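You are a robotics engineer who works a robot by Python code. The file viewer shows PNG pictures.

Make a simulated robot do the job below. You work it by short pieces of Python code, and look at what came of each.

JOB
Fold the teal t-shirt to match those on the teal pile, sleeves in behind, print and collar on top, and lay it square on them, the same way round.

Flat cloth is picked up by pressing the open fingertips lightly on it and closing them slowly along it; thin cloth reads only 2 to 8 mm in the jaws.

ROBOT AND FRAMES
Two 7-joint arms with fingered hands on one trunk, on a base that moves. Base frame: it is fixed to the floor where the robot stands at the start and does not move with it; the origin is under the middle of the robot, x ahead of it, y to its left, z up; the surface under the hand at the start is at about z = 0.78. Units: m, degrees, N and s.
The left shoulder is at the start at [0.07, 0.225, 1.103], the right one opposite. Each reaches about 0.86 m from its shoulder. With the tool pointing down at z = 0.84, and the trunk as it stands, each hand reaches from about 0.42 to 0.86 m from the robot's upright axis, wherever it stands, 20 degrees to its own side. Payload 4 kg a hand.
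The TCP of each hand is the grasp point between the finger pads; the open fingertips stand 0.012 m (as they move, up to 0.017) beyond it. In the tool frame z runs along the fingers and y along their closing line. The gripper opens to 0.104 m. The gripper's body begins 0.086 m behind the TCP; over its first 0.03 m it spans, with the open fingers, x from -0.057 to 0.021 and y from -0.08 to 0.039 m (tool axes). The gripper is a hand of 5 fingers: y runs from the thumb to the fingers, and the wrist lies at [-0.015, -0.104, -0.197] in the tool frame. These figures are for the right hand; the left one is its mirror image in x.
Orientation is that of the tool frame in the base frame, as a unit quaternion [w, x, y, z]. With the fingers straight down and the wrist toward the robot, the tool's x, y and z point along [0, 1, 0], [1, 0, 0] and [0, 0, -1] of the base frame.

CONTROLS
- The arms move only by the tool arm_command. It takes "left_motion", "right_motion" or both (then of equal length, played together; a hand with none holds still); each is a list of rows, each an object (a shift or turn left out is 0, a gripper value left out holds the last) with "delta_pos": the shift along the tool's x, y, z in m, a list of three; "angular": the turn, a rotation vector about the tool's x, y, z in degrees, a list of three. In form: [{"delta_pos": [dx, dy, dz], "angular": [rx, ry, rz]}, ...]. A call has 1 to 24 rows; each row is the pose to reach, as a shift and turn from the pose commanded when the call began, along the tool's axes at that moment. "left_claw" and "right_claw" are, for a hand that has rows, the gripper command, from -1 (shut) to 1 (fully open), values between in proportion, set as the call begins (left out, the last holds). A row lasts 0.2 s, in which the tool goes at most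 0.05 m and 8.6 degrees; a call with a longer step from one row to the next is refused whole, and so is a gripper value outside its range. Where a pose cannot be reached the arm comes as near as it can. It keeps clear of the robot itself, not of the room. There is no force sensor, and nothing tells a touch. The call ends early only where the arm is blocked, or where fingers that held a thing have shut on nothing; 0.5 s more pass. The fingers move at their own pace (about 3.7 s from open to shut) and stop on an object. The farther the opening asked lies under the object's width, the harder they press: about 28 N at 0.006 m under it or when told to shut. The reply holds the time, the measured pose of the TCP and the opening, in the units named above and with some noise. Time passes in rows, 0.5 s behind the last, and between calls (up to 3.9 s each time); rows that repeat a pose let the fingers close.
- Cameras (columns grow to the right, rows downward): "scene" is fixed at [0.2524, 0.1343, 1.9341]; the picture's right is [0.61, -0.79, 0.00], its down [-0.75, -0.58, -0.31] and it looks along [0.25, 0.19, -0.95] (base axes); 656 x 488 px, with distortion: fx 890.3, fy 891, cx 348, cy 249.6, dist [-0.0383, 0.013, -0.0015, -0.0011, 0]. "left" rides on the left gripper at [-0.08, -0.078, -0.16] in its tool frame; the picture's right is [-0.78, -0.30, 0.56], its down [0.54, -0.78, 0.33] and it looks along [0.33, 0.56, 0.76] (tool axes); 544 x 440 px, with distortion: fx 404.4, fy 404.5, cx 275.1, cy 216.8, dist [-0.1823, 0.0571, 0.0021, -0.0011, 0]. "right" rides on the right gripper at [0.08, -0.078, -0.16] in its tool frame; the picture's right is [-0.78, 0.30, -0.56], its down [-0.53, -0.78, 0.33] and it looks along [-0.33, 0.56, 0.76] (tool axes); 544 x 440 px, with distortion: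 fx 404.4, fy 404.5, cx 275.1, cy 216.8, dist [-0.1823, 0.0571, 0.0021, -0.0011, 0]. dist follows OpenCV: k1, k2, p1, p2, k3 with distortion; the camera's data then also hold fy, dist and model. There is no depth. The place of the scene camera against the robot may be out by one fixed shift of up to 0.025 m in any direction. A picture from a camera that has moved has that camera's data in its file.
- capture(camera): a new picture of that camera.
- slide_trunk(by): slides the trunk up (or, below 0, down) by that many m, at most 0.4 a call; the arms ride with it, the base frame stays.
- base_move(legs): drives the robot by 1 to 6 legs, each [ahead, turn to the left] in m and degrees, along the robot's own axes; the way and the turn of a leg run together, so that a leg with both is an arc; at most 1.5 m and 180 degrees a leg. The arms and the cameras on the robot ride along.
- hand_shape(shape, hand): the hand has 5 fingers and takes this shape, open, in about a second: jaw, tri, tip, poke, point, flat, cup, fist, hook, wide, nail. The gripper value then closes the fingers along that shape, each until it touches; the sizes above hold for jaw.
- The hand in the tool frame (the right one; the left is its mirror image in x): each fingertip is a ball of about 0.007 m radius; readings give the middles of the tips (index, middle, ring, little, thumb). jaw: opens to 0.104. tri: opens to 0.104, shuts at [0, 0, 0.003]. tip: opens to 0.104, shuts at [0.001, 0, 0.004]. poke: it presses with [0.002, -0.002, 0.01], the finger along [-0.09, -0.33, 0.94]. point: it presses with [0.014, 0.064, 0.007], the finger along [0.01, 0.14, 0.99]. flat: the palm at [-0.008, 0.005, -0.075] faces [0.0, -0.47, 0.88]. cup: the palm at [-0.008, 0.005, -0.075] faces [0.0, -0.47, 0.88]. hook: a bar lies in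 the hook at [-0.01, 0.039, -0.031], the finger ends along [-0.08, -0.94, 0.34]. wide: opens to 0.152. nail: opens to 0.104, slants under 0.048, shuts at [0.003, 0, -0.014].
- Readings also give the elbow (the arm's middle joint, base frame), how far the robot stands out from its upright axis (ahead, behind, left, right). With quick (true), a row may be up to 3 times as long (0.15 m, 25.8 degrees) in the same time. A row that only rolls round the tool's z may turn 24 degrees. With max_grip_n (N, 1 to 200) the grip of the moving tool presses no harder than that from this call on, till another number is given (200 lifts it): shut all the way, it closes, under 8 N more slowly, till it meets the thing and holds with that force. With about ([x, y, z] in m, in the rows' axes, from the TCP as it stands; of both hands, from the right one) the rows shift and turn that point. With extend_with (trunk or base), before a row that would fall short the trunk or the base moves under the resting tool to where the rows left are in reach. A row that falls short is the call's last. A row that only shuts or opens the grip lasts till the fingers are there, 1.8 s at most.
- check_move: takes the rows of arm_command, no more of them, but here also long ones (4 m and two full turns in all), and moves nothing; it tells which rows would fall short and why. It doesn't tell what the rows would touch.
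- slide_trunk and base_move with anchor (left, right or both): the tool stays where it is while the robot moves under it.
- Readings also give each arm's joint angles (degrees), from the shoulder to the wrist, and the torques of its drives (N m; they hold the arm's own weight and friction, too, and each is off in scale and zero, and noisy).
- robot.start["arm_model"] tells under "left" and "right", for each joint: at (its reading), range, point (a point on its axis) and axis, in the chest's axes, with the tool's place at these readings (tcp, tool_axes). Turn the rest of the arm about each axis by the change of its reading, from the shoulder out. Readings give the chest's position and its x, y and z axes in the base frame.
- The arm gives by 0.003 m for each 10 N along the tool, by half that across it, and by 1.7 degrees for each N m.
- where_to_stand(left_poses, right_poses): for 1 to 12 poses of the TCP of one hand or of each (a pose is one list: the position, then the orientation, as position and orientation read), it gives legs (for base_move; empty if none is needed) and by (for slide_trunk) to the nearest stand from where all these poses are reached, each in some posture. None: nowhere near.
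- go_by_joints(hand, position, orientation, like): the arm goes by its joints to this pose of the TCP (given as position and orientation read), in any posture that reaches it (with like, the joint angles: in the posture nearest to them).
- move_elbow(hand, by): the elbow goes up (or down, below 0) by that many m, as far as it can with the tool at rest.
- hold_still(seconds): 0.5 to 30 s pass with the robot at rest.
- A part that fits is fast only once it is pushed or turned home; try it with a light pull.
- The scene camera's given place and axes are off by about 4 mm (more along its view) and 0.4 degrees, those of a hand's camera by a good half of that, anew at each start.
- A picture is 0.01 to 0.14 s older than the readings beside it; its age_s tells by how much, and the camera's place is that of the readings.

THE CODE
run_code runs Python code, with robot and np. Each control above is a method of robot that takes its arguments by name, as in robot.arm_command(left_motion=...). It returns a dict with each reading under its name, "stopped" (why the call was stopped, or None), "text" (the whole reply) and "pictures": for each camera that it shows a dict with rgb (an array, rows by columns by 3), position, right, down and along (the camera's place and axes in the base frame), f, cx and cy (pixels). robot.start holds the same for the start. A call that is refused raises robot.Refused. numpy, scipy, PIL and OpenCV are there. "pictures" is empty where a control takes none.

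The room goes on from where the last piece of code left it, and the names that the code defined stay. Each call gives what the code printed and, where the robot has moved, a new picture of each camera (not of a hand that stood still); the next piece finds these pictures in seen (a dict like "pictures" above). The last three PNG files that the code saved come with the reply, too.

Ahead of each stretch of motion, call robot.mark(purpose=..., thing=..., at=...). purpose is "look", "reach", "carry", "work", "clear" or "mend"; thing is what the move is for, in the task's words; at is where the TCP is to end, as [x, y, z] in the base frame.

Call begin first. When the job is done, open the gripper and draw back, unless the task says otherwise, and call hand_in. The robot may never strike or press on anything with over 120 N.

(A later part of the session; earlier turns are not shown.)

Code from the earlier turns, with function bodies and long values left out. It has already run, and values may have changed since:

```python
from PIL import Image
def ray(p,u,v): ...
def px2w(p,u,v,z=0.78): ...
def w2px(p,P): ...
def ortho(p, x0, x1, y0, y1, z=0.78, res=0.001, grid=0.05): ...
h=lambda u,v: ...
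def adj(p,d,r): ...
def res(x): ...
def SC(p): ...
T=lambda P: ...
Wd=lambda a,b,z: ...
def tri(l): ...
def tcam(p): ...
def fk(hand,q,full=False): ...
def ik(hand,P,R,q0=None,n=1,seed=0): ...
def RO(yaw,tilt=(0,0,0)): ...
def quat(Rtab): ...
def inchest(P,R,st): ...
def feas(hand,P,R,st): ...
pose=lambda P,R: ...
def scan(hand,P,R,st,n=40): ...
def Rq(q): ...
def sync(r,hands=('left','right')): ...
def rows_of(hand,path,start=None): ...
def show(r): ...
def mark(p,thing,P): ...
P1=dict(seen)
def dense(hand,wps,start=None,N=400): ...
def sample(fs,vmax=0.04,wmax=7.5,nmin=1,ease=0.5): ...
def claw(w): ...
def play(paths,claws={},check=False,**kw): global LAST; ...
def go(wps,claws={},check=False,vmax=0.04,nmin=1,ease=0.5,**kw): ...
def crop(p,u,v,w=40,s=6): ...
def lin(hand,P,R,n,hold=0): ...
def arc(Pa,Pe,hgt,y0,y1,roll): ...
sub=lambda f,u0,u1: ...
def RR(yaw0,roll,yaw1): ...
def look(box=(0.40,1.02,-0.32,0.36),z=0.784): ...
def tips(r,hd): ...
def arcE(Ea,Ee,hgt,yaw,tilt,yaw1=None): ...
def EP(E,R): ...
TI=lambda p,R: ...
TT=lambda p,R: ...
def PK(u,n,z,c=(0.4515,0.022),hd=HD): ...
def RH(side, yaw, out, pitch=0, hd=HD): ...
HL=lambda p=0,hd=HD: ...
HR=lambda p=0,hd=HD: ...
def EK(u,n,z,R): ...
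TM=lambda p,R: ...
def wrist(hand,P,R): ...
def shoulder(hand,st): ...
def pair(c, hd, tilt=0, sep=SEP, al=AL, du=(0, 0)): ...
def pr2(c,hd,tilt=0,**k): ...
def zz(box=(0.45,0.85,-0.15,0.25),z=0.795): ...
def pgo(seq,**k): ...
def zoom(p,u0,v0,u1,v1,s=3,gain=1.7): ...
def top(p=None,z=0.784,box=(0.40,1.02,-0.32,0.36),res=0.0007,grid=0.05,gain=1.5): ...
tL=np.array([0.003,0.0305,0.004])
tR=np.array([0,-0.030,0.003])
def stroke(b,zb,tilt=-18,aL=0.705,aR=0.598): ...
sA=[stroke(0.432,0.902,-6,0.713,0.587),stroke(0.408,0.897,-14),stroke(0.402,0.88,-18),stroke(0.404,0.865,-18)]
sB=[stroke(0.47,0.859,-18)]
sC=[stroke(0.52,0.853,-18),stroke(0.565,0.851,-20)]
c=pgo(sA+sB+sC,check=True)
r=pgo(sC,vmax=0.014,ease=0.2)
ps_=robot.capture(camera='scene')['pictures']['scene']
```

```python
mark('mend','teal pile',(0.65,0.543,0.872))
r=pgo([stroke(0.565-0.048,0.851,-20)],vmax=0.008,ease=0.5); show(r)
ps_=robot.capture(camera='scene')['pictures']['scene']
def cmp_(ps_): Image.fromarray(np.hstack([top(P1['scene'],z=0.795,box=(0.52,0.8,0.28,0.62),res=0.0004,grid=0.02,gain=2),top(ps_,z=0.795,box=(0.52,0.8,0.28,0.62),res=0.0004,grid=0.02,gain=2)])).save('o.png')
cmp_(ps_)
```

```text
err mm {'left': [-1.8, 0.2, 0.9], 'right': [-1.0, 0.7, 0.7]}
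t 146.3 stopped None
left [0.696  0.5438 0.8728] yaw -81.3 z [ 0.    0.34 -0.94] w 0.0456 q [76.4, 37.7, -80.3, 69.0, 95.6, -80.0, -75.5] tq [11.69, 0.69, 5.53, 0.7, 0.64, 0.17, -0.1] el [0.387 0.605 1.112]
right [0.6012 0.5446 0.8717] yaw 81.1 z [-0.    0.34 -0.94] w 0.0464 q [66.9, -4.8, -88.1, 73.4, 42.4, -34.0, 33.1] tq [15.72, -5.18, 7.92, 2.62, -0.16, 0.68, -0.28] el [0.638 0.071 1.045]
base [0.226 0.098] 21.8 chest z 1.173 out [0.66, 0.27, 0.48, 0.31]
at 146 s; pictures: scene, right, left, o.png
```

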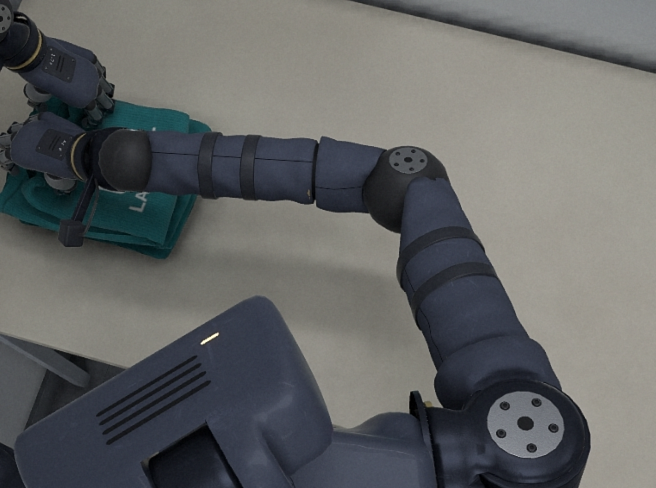

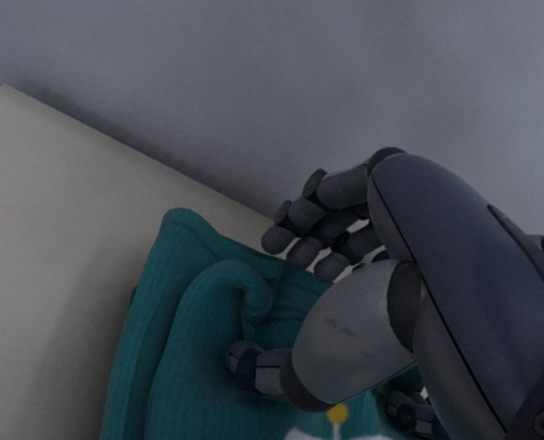

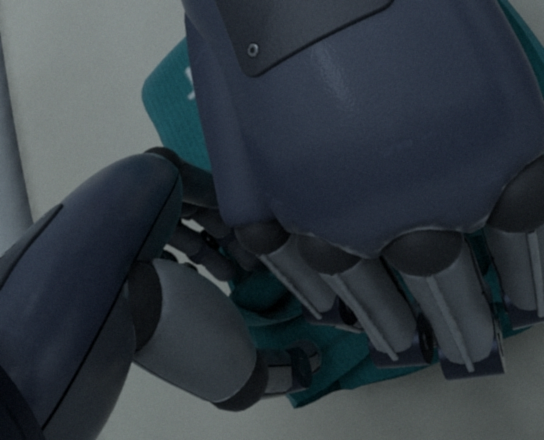

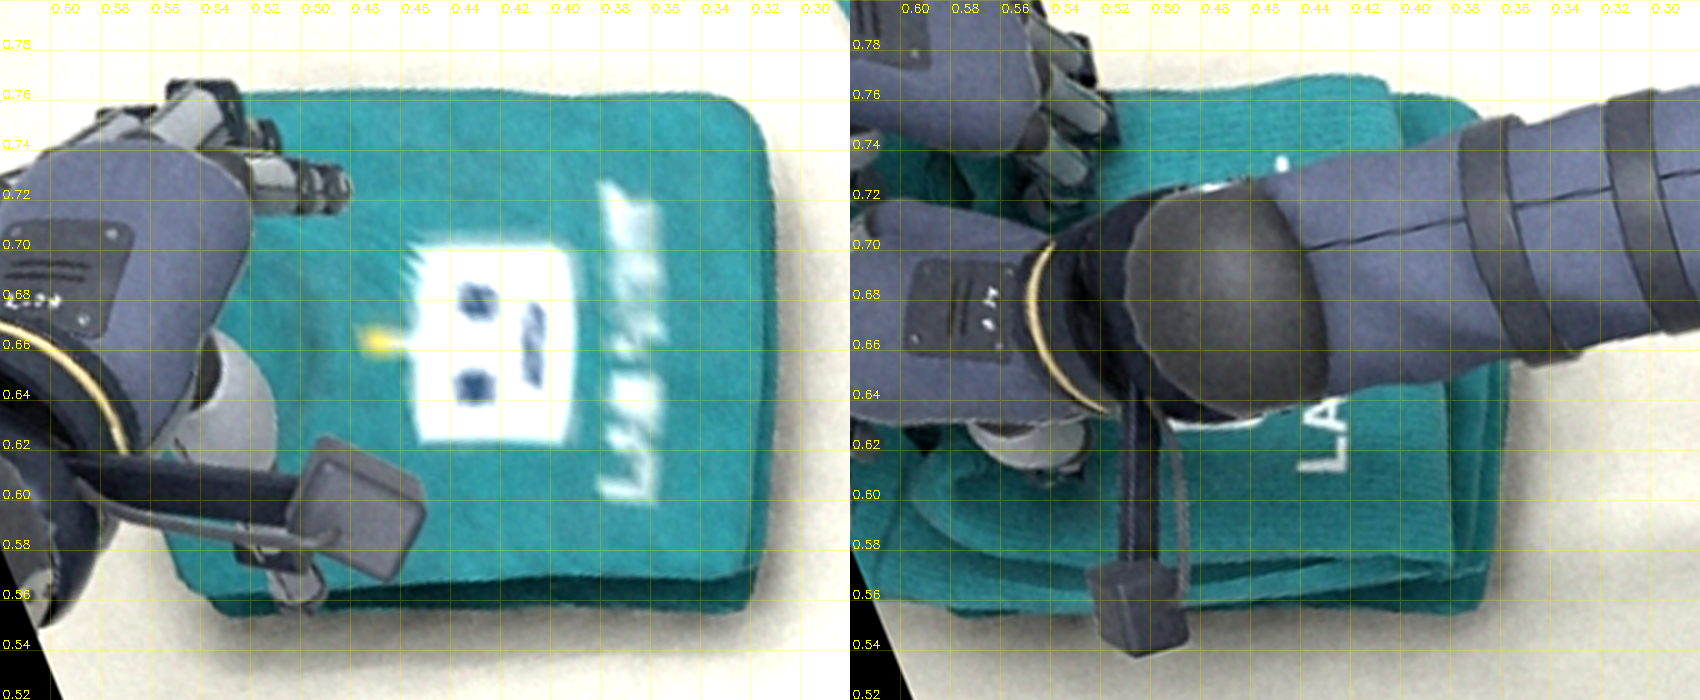

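```python
r=pgo([stroke(0.517,0.846,-20)],vmax=0.004); show(r)
```

```text
err mm {'left': [-1.6, -0.8, 3.6], 'right': [-2.2, -0.2, 3.6]}
t 147.2 stopped None
left [0.6962 0.5429 0.8705] yaw -81.2 z [ 0.    0.34 -0.94] w 0.0441 q [76.1, 37.5, -80.2, 68.7, 95.6, -79.6, -75.9] tq [10.39, 0.89, 4.61, 0.83, 0.27, 0.11, -0.07] el [0.388 0.604 1.111]
right [0.5999 0.5437 0.8696] yaw 81.1 z [-0.    0.34 -0.94] w 0.0441 q [66.6, -4.8, -88.2, 73.2, 42.3, -33.9, 33.0] tq [14.51, -4.54, 5.94, 1.83, -0.14, 0.22, -0.37] el [0.636 0.071 1.044]
base [0.226 0.098] 21.8 chest z 1.1731 out [0.66, 0.27, 0.48, 0.31]
at 147 s; pictures: scene
```

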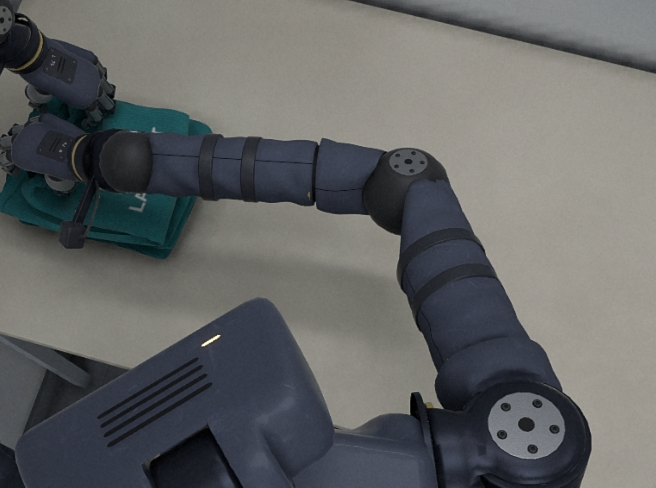

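```python
r=pgo([stroke(0.517-0.03,0.846,-20)],vmax=0.007,ease=0.3); show(r)
cmp_(robot.capture(camera='scene')['pictures']['scene'])
```

```text
err mm {'left': [-2.0, 0.4, 3.6], 'right': [-1.3, 1.5, 3.2]}
t 148.7 stopped None
left [0.6958 0.514  0.8705] yaw -81.2 z [ 0.    0.34 -0.94] w 0.0456 q [75.7, 36.8, -80.3, 73.0, 94.4, -78.8, -70.8] tq [9.83, -0.55, 4.54, 1.34, 0.67, 0.31, -0.05] el [0.391 0.601 1.108]
right [0.6009 0.5154 0.8692] yaw 81.1 z [ 0.    0.34 -0.94] w 0.046 q [66.0, 0.5, -88.3, 80.9, 39.3, -35.4, 36.0] tq [13.56, -2.56, 5.71, 2.54, -0.09, -0.24, -0.26] el [0.65  0.043 1.039]
base [0.226 0.098] 21.8 chest z 1.1731 out [0.65, 0.27, 0.48, 0.31]
at 149 s; pictures: scene, right, left, o.png
```

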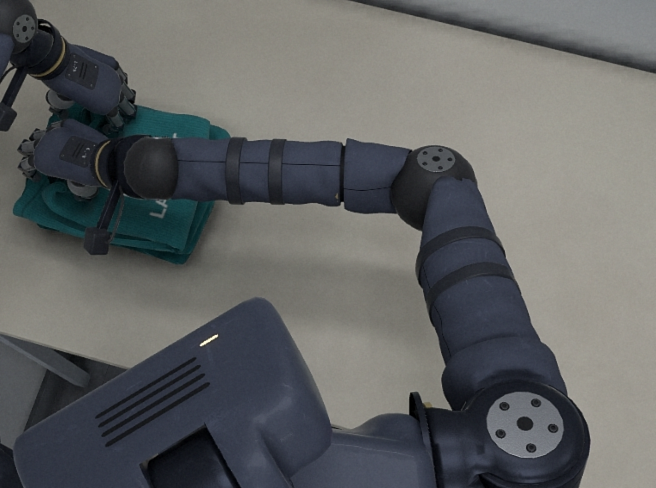

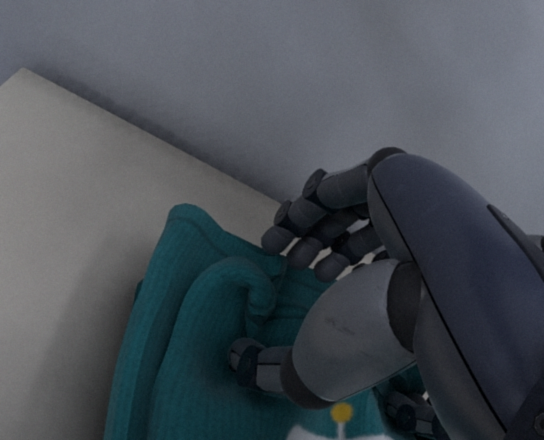

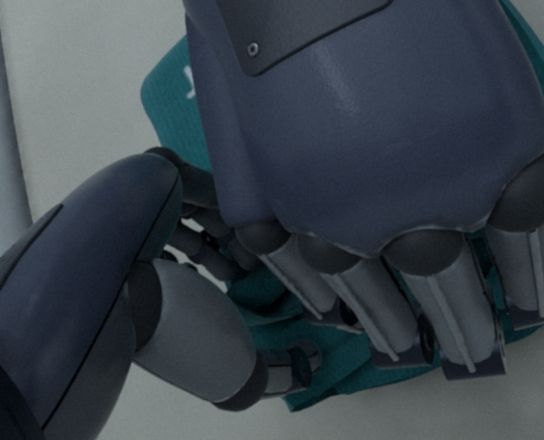

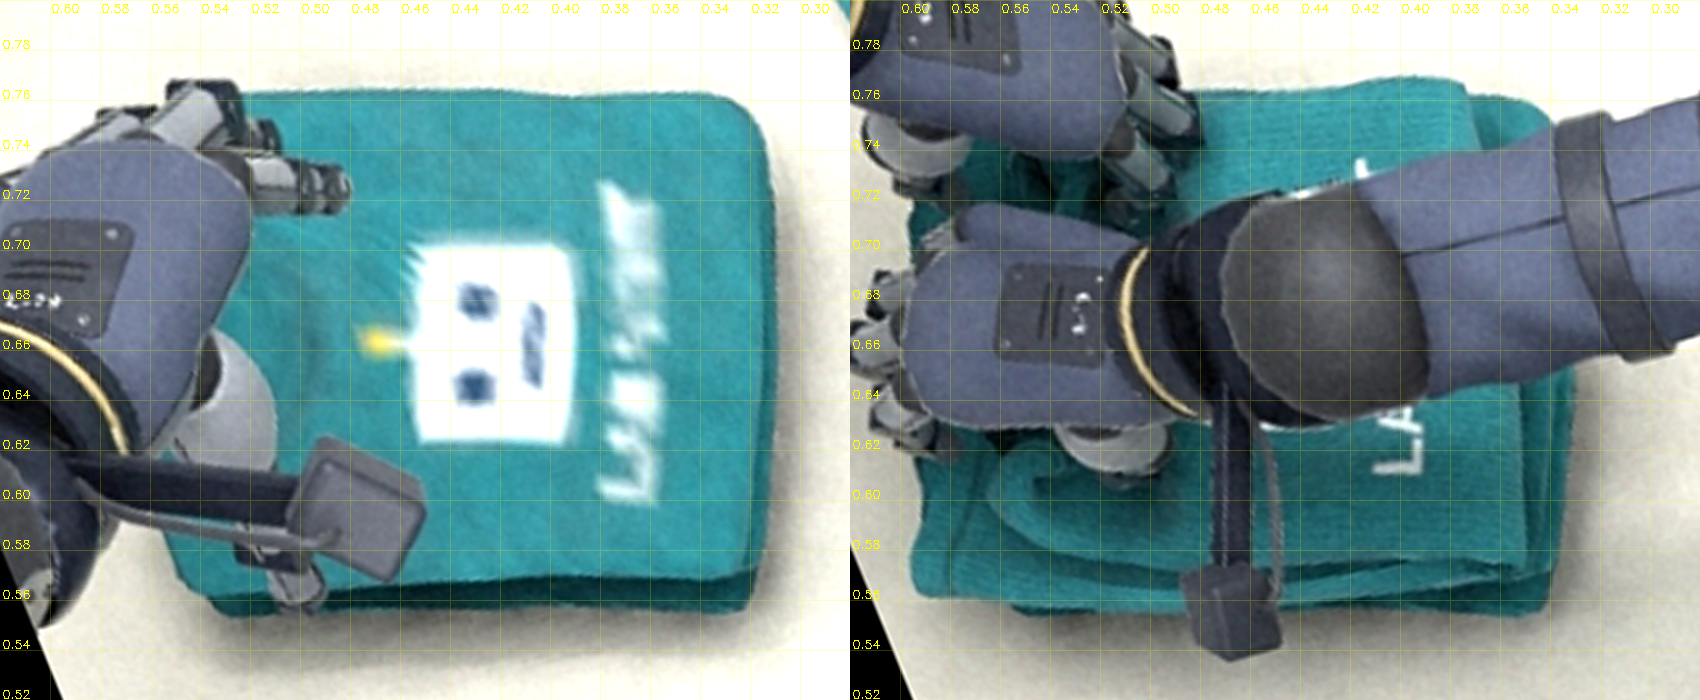

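```python
r=pgo([stroke(0.517-0.050,0.846,-20)],vmax=0.007,ease=0.3)
up=stroke(0.467,0.89,-12)
mark('clear','teal t-shirt',(0.60,0.25,0.95))
w={'left':[up['left'],((0.74,0.48,0.95),RO(-80))],'right':[up['right'],((0.60,0.38,0.945),RO(82,(5,0,0))),((0.60,0.22,0.95),RO(82))]}
r=go(w); show(r)
def view():
    pl_,pr_,ps_=[robot.capture(camera=k)['pictures'][k] for k in ('left','right','scene')]
    Image.fromarray(np.hstack([top(P1['scene'],z=0.84,box=(0.5,0.8,0.26,0.62),res=0.00045,grid=0.02,gain=1.9),top(ps_,z=0.86,box=(0.5,0.8,0.26,0.62),res=0.00045,grid=0.02,gain=1.9)])).save('o.png')
    Image.fromarray(np.hstack([zoom(p,0,0,544,440,1.7,2.0) for p in (pl_,pr_)])).save('c.png')
    Image.fromarray(zoom(ps_,0,60,280,290,4,2.2)).save('p.png')
    return pl_,pr_,ps_
V=view()
```

```text
err mm {'left': [-1.8, -0.1, 4.1], 'right': [-1.6, 1.0, 4.6]}
err mm {'left': [-1.3, -0.2, 1.2], 'right': [-1.0, 0.6, 0.4]}
t 153.4 stopped None
left [0.7387 0.4798 0.9512] yaw -80.2 z [-0. -0. -1.] w 0.0464 q [79.2, 29.6, -71.6, 55.6, 111.2, -87.1, -77.4] tq [13.53, 0.43, 5.57, 1.44, 0.61, 0.27, -0.06] el [0.425 0.577 1.125]
right [0.599  0.2206 0.9504] yaw 82.0 z [-0.  0. -1.] w 0.046 q [80.5, 42.2, -85.7, 131.2, 64.3, -60.8, 32.9] tq [13.32, -1.58, 8.43, 0.42, -0.34, 0.64, -0.2] el [ 0.689 -0.183  1.133]
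base [0.226 0.098] 21.8 chest z 1.1745 out [0.71, 0.27, 0.44, 0.5]
at 153 s; pictures: scene, right, left, o.png, c.png, p.png
```

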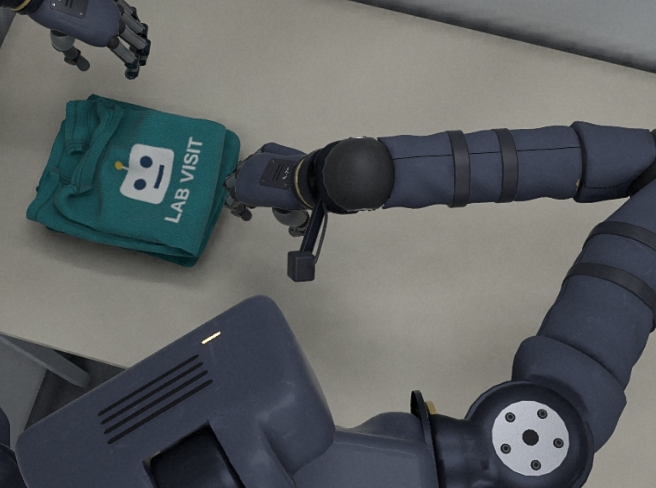

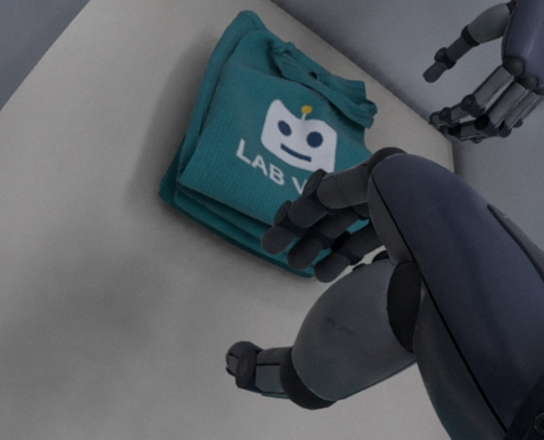

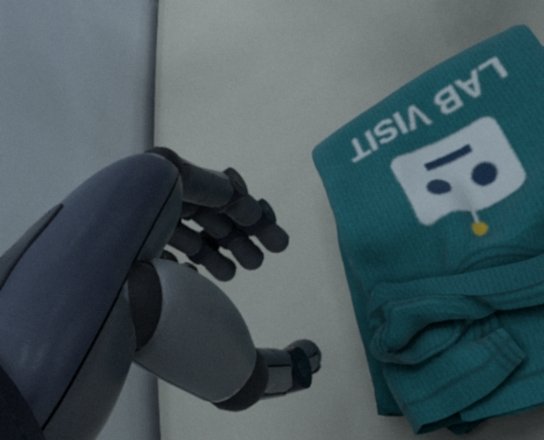

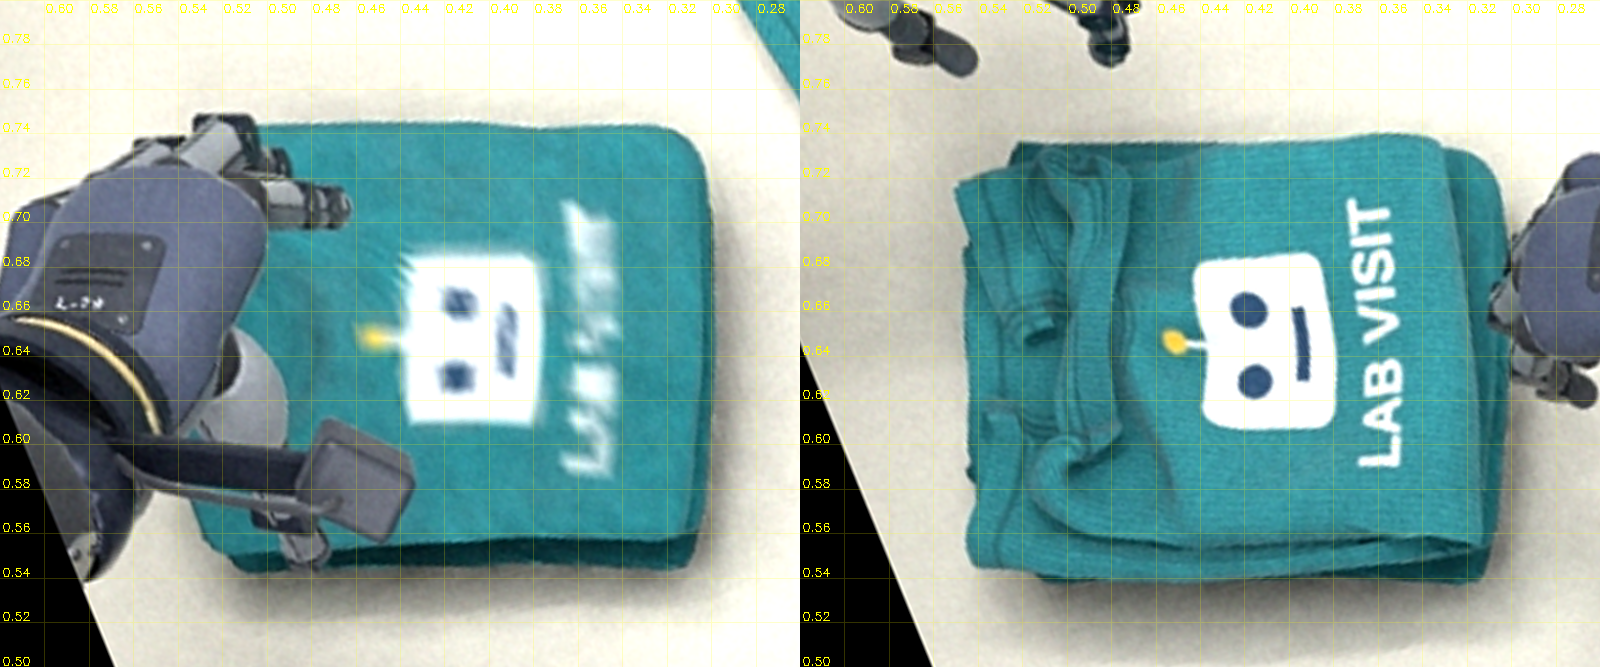

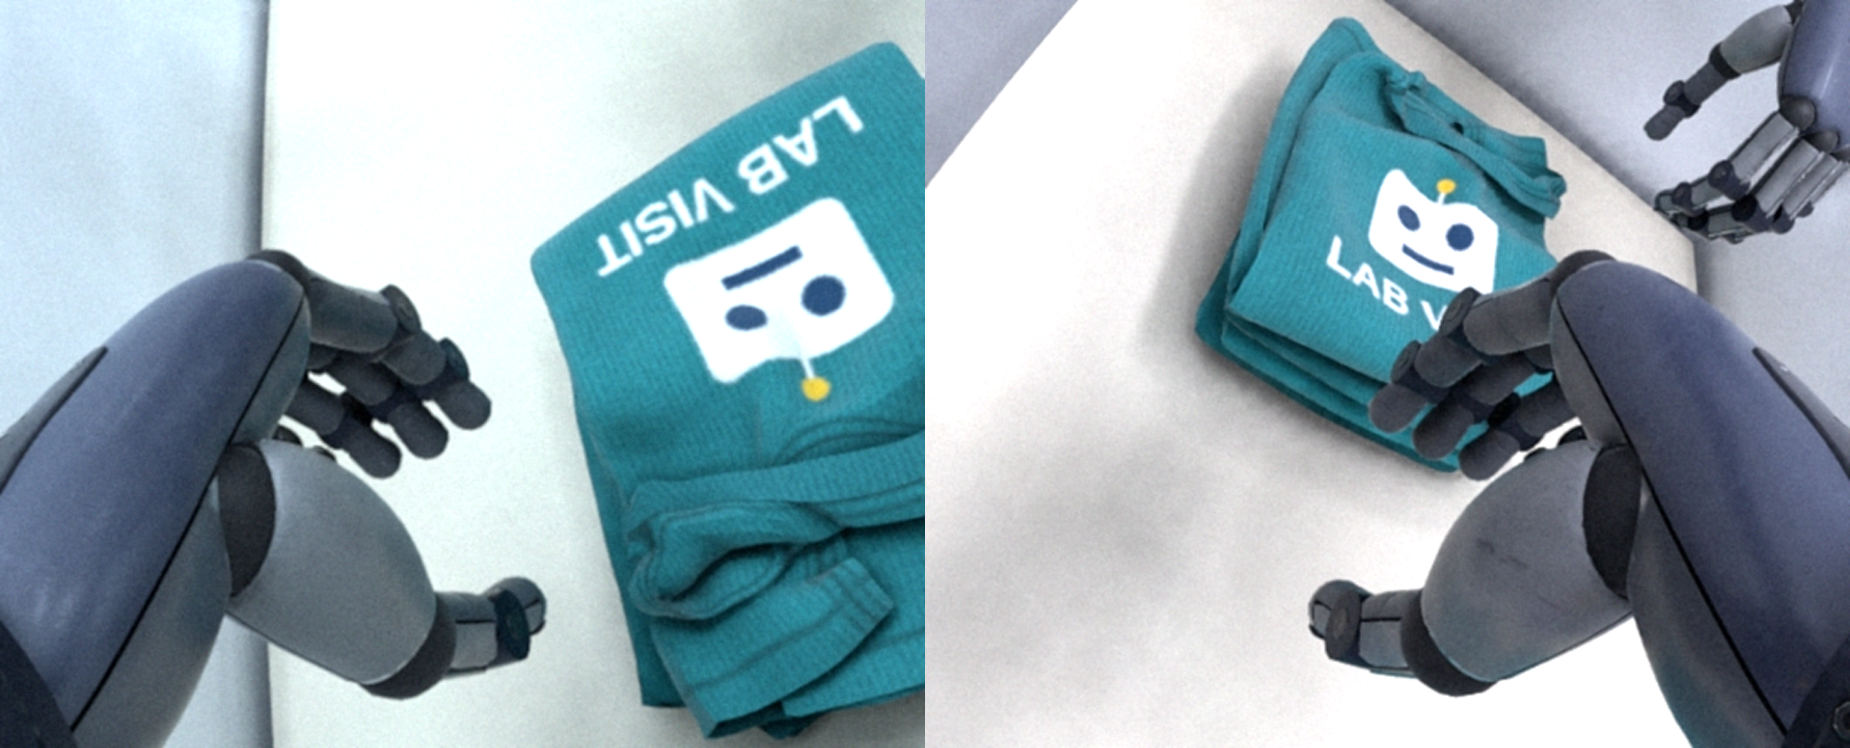

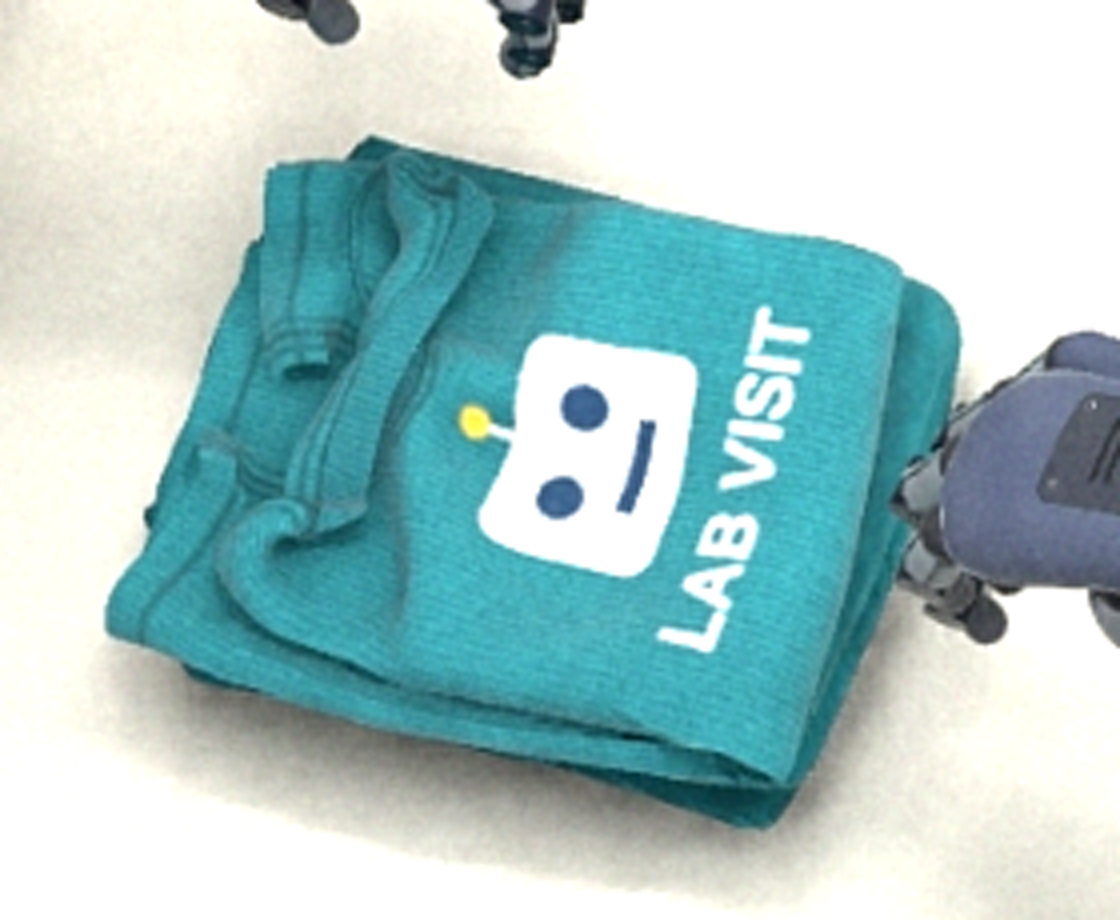

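```python
tM=np.array([0.011,0.0305,0.004])
def sL(a,b,zb,tilt=-20,yaw=-88):
    R=RO(yaw,(-tilt,0,0)); return (np.array([a,b,zb+0.007])-R@tM,R)
print(sL(0.652,0.468,0.857)[1][:,2])
RP=RO(85)
wA={'left':[sL(0.68,0.465,0.915,-10),sL(0.654,0.462,0.885),sL(0.652,0.464,0.858)],'right':[((0.625,0.33,0.92),RP),((0.638,0.356,0.885),RP),((0.638,0.358,0.857),RP)]}
sB=[sL(0.652,0.50,0.8555),sL(0.652,0.535,0.854),sL(0.652,0.578,0.853)]
c=play({'left':wA['left']+sB,'right':wA['right']+[wA['right'][-1]]*3},check=True)
if 'short' not in c['text']:
    mark('mend','teal t-shirt, collar',(0.64,0.60,0.87))
    r=go(wA,{'right':claw(0.014)},vmax=0.025,ease=0.9); show(r); print(tips(r,'left'),tips(r,'right'))
    r=go({'left':sB[:2]},vmax=0.012,ease=0.2); show(r); V=view()
```

```text
[ 0.          0.34202014 -0.93969262]
every row is in reach
left fingertips at the last pose, as now bent (base frame): [[0.37, 0.774, 0.861], [0.385, 0.781, 0.861], [0.4, 0.786, 0.865], [0.417, 0.787, 0.876], [0.352, 0.828, 0.883]]
right fingertips at the last pose, as now bent (base frame): [[0.441, 0.598, 0.853], [0.457, 0.604, 0.853], [0.472, 0.608, 0.857], [0.486, 0.615, 0.869], [0.464, 0.542, 0.855]]
err mm {'left': [-1.7, -0.1, 0.8], 'right': [-0.9, 1.0, 3.5]}
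t 155.9 stopped None
left [0.6383 0.4908 0.8799] yaw -88.1 z [-0.    0.35 -0.94] w 0.0464 q [75.1, 43.7, -80.6, 88.7, 94.6, -81.4, -67.1] tq [11.53, 0.78, 6.6, 0.51, 0.29, 0.22, -0.13] el [0.356 0.623 1.111]
right [0.6371 0.359  0.8605] yaw 85.1 z [ 0.  0. -1.] w 0.014 q [74.3, 18.7, -91.8, 99.0, 60.2, -50.8, 23.1] tq [13.96, -1.77, 6.85, 0.89, -0.22, 0.34, -0.09] el [ 0.693 -0.051  1.086]
base [0.226 0.098] 21.8 chest z 1.1725 out [0.6, 0.27, 0.51, 0.37]
[[0.633 0.464 0.866]
 [0.65  0.464 0.866]
 [0.666 0.463 0.87 ]
 [0.682 0.458 0.881]
 [0.637 0.522 0.887]] [[0.633 0.373 0.856]
 [0.649 0.371 0.856]
 [0.666 0.371 0.861]
 [0.681 0.372 0.873]
 [0.635 0.344 0.858]]
err mm {'left': [-2.2, 0.0, 1.2]}
t 157.8 stopped None
left [0.6378 0.5619 0.8763] yaw -87.9 z [-0.    0.34 -0.94] w 0.0464 q [75.3, 46.7, -80.1, 79.6, 96.8, -83.2, -79.1] tq [11.21, 1.68, 6.42, 0.63, 0.16, 0.09, -0.1] el [0.341 0.63  1.115]
right [0.6372 0.3591 0.8606] yaw 85.1 z [ 0.  0. -1.] w 0.014 q [74.3, 18.7, -91.8, 99.0, 60.1, -50.7, 23.1] tq [13.69, -1.98, 6.88, 1.05, -0.16, 0.34, -0.21] el [ 0.693 -0.051  1.086]
base [0.226 0.098] 21.8 chest z 1.1733 out [0.63, 0.27, 0.52, 0.37]
at 158 s; pictures: scene, right, left, o.png, c.png, p.png
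```

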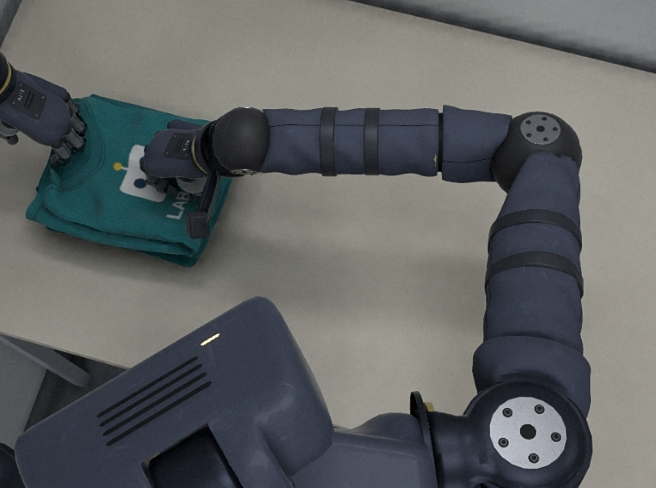

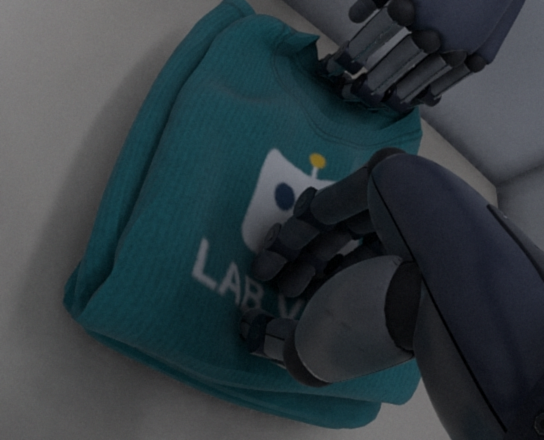

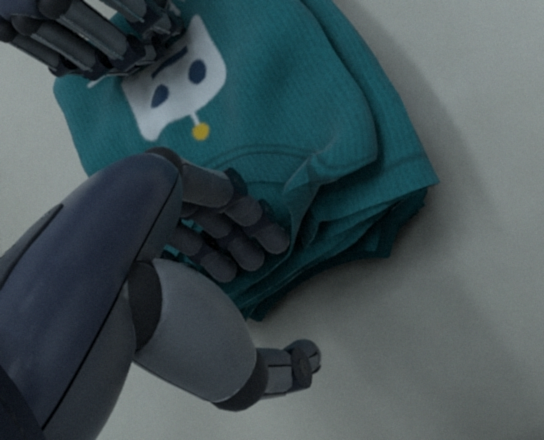

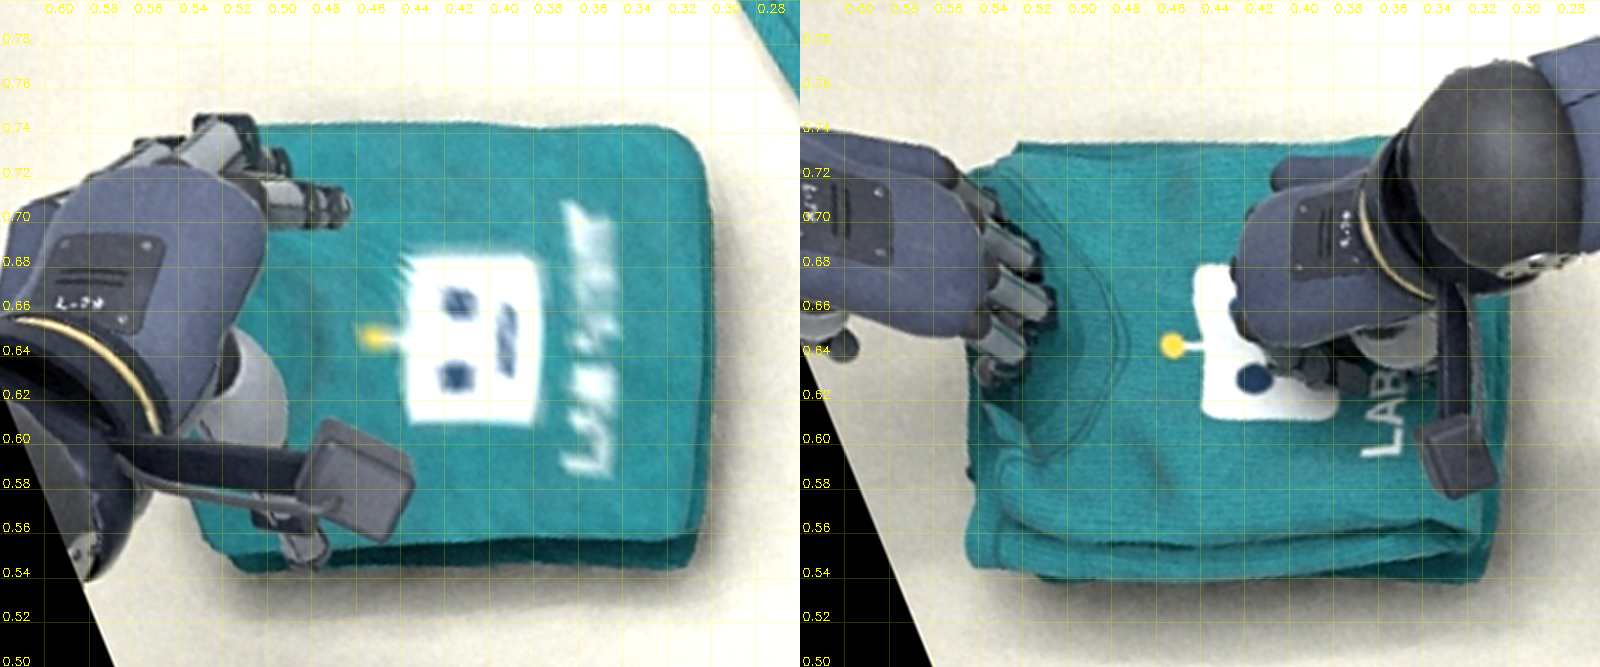

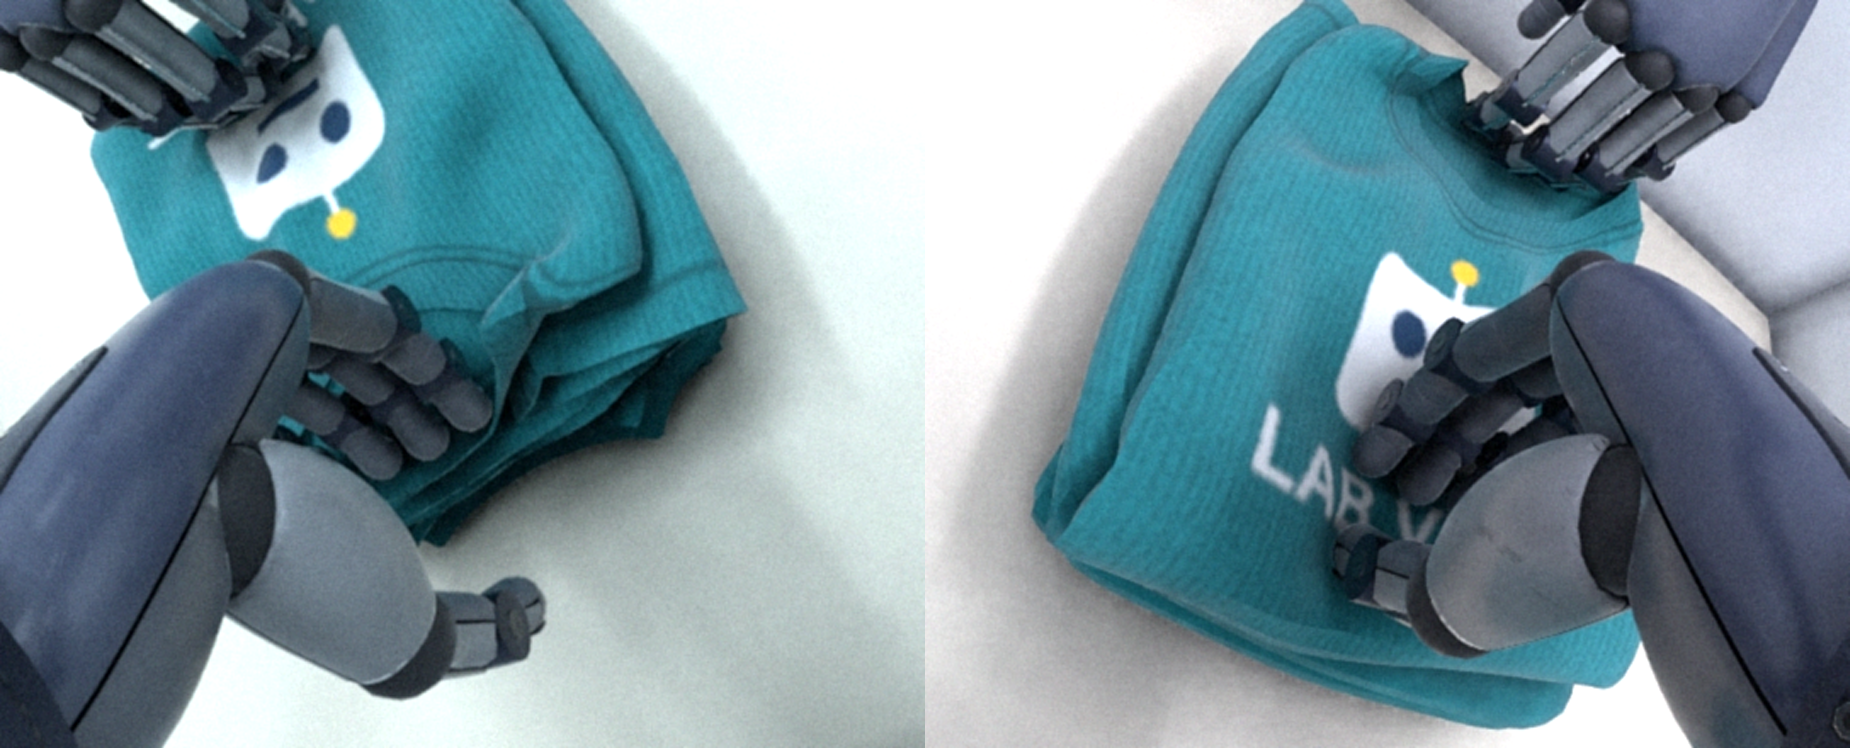

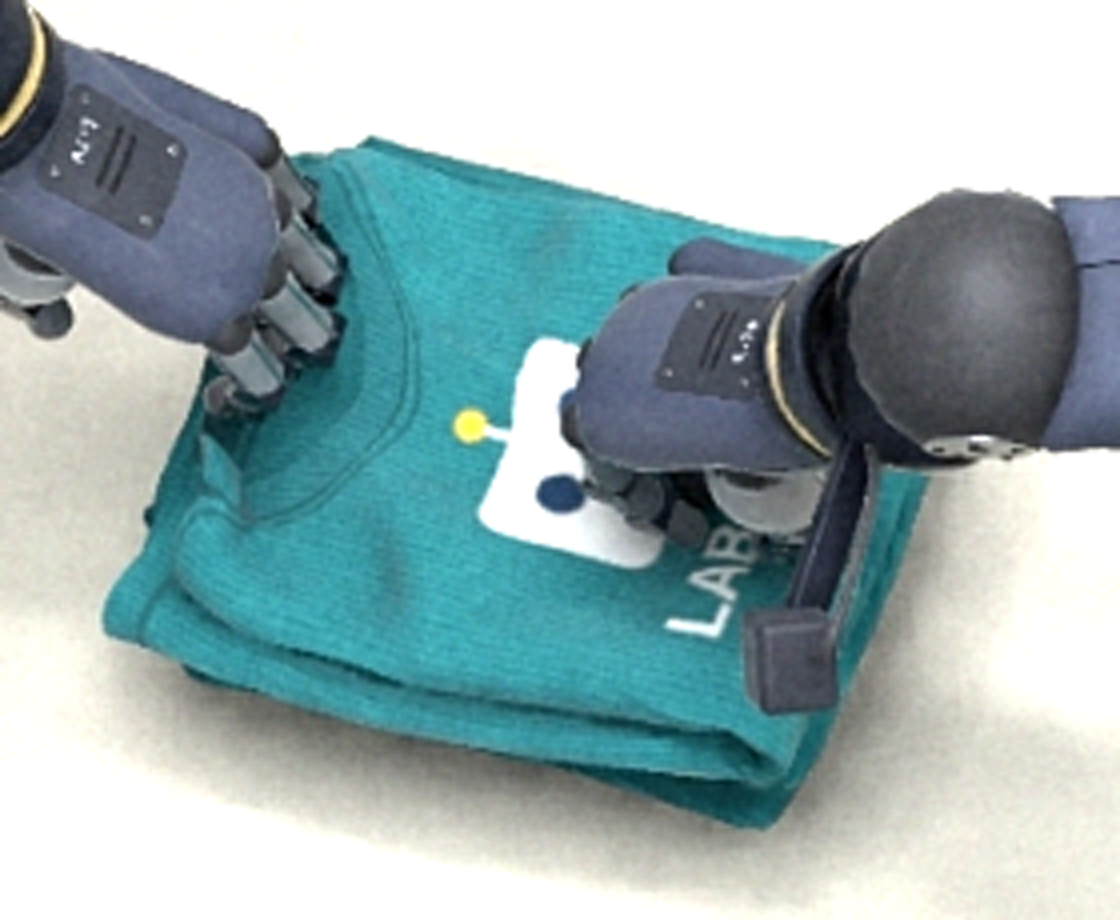

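```python
mark('work','teal t-shirt collar',(0.652,0.578,0.853))
r=go({'left':[sB[2]]},vmax=0.012,ease=0.2)
show(r)
view()
```

```text
err mm {'left': [-1.6, -0.4, 1.1]}
t 159.2 stopped None
left [0.6383 0.6046 0.8752] yaw -87.9 z [-0.    0.34 -0.94] w 0.0472 q [75.2, 47.0, -79.0, 72.3, 97.3, -85.1, -86.7] tq [12.11, 1.34, 5.84, 0.78, 0.17, 0.12, -0.03] el [0.341 0.631 1.116]
right [0.6375 0.359  0.8606] yaw 85.1 z [ 0.  0. -1.] w 0.0137 q [74.3, 18.7, -91.8, 99.0, 60.1, -50.7, 23.1] tq [13.69, -2.03, 6.96, 1.01, -0.15, 0.42, -0.11] el [ 0.693 -0.051  1.086]
base [0.226 0.098] 21.8 chest z 1.1733 out [0.64, 0.27, 0.52, 0.37]
at 159 s; pictures: scene, left, o.png, c.png, p.png
```

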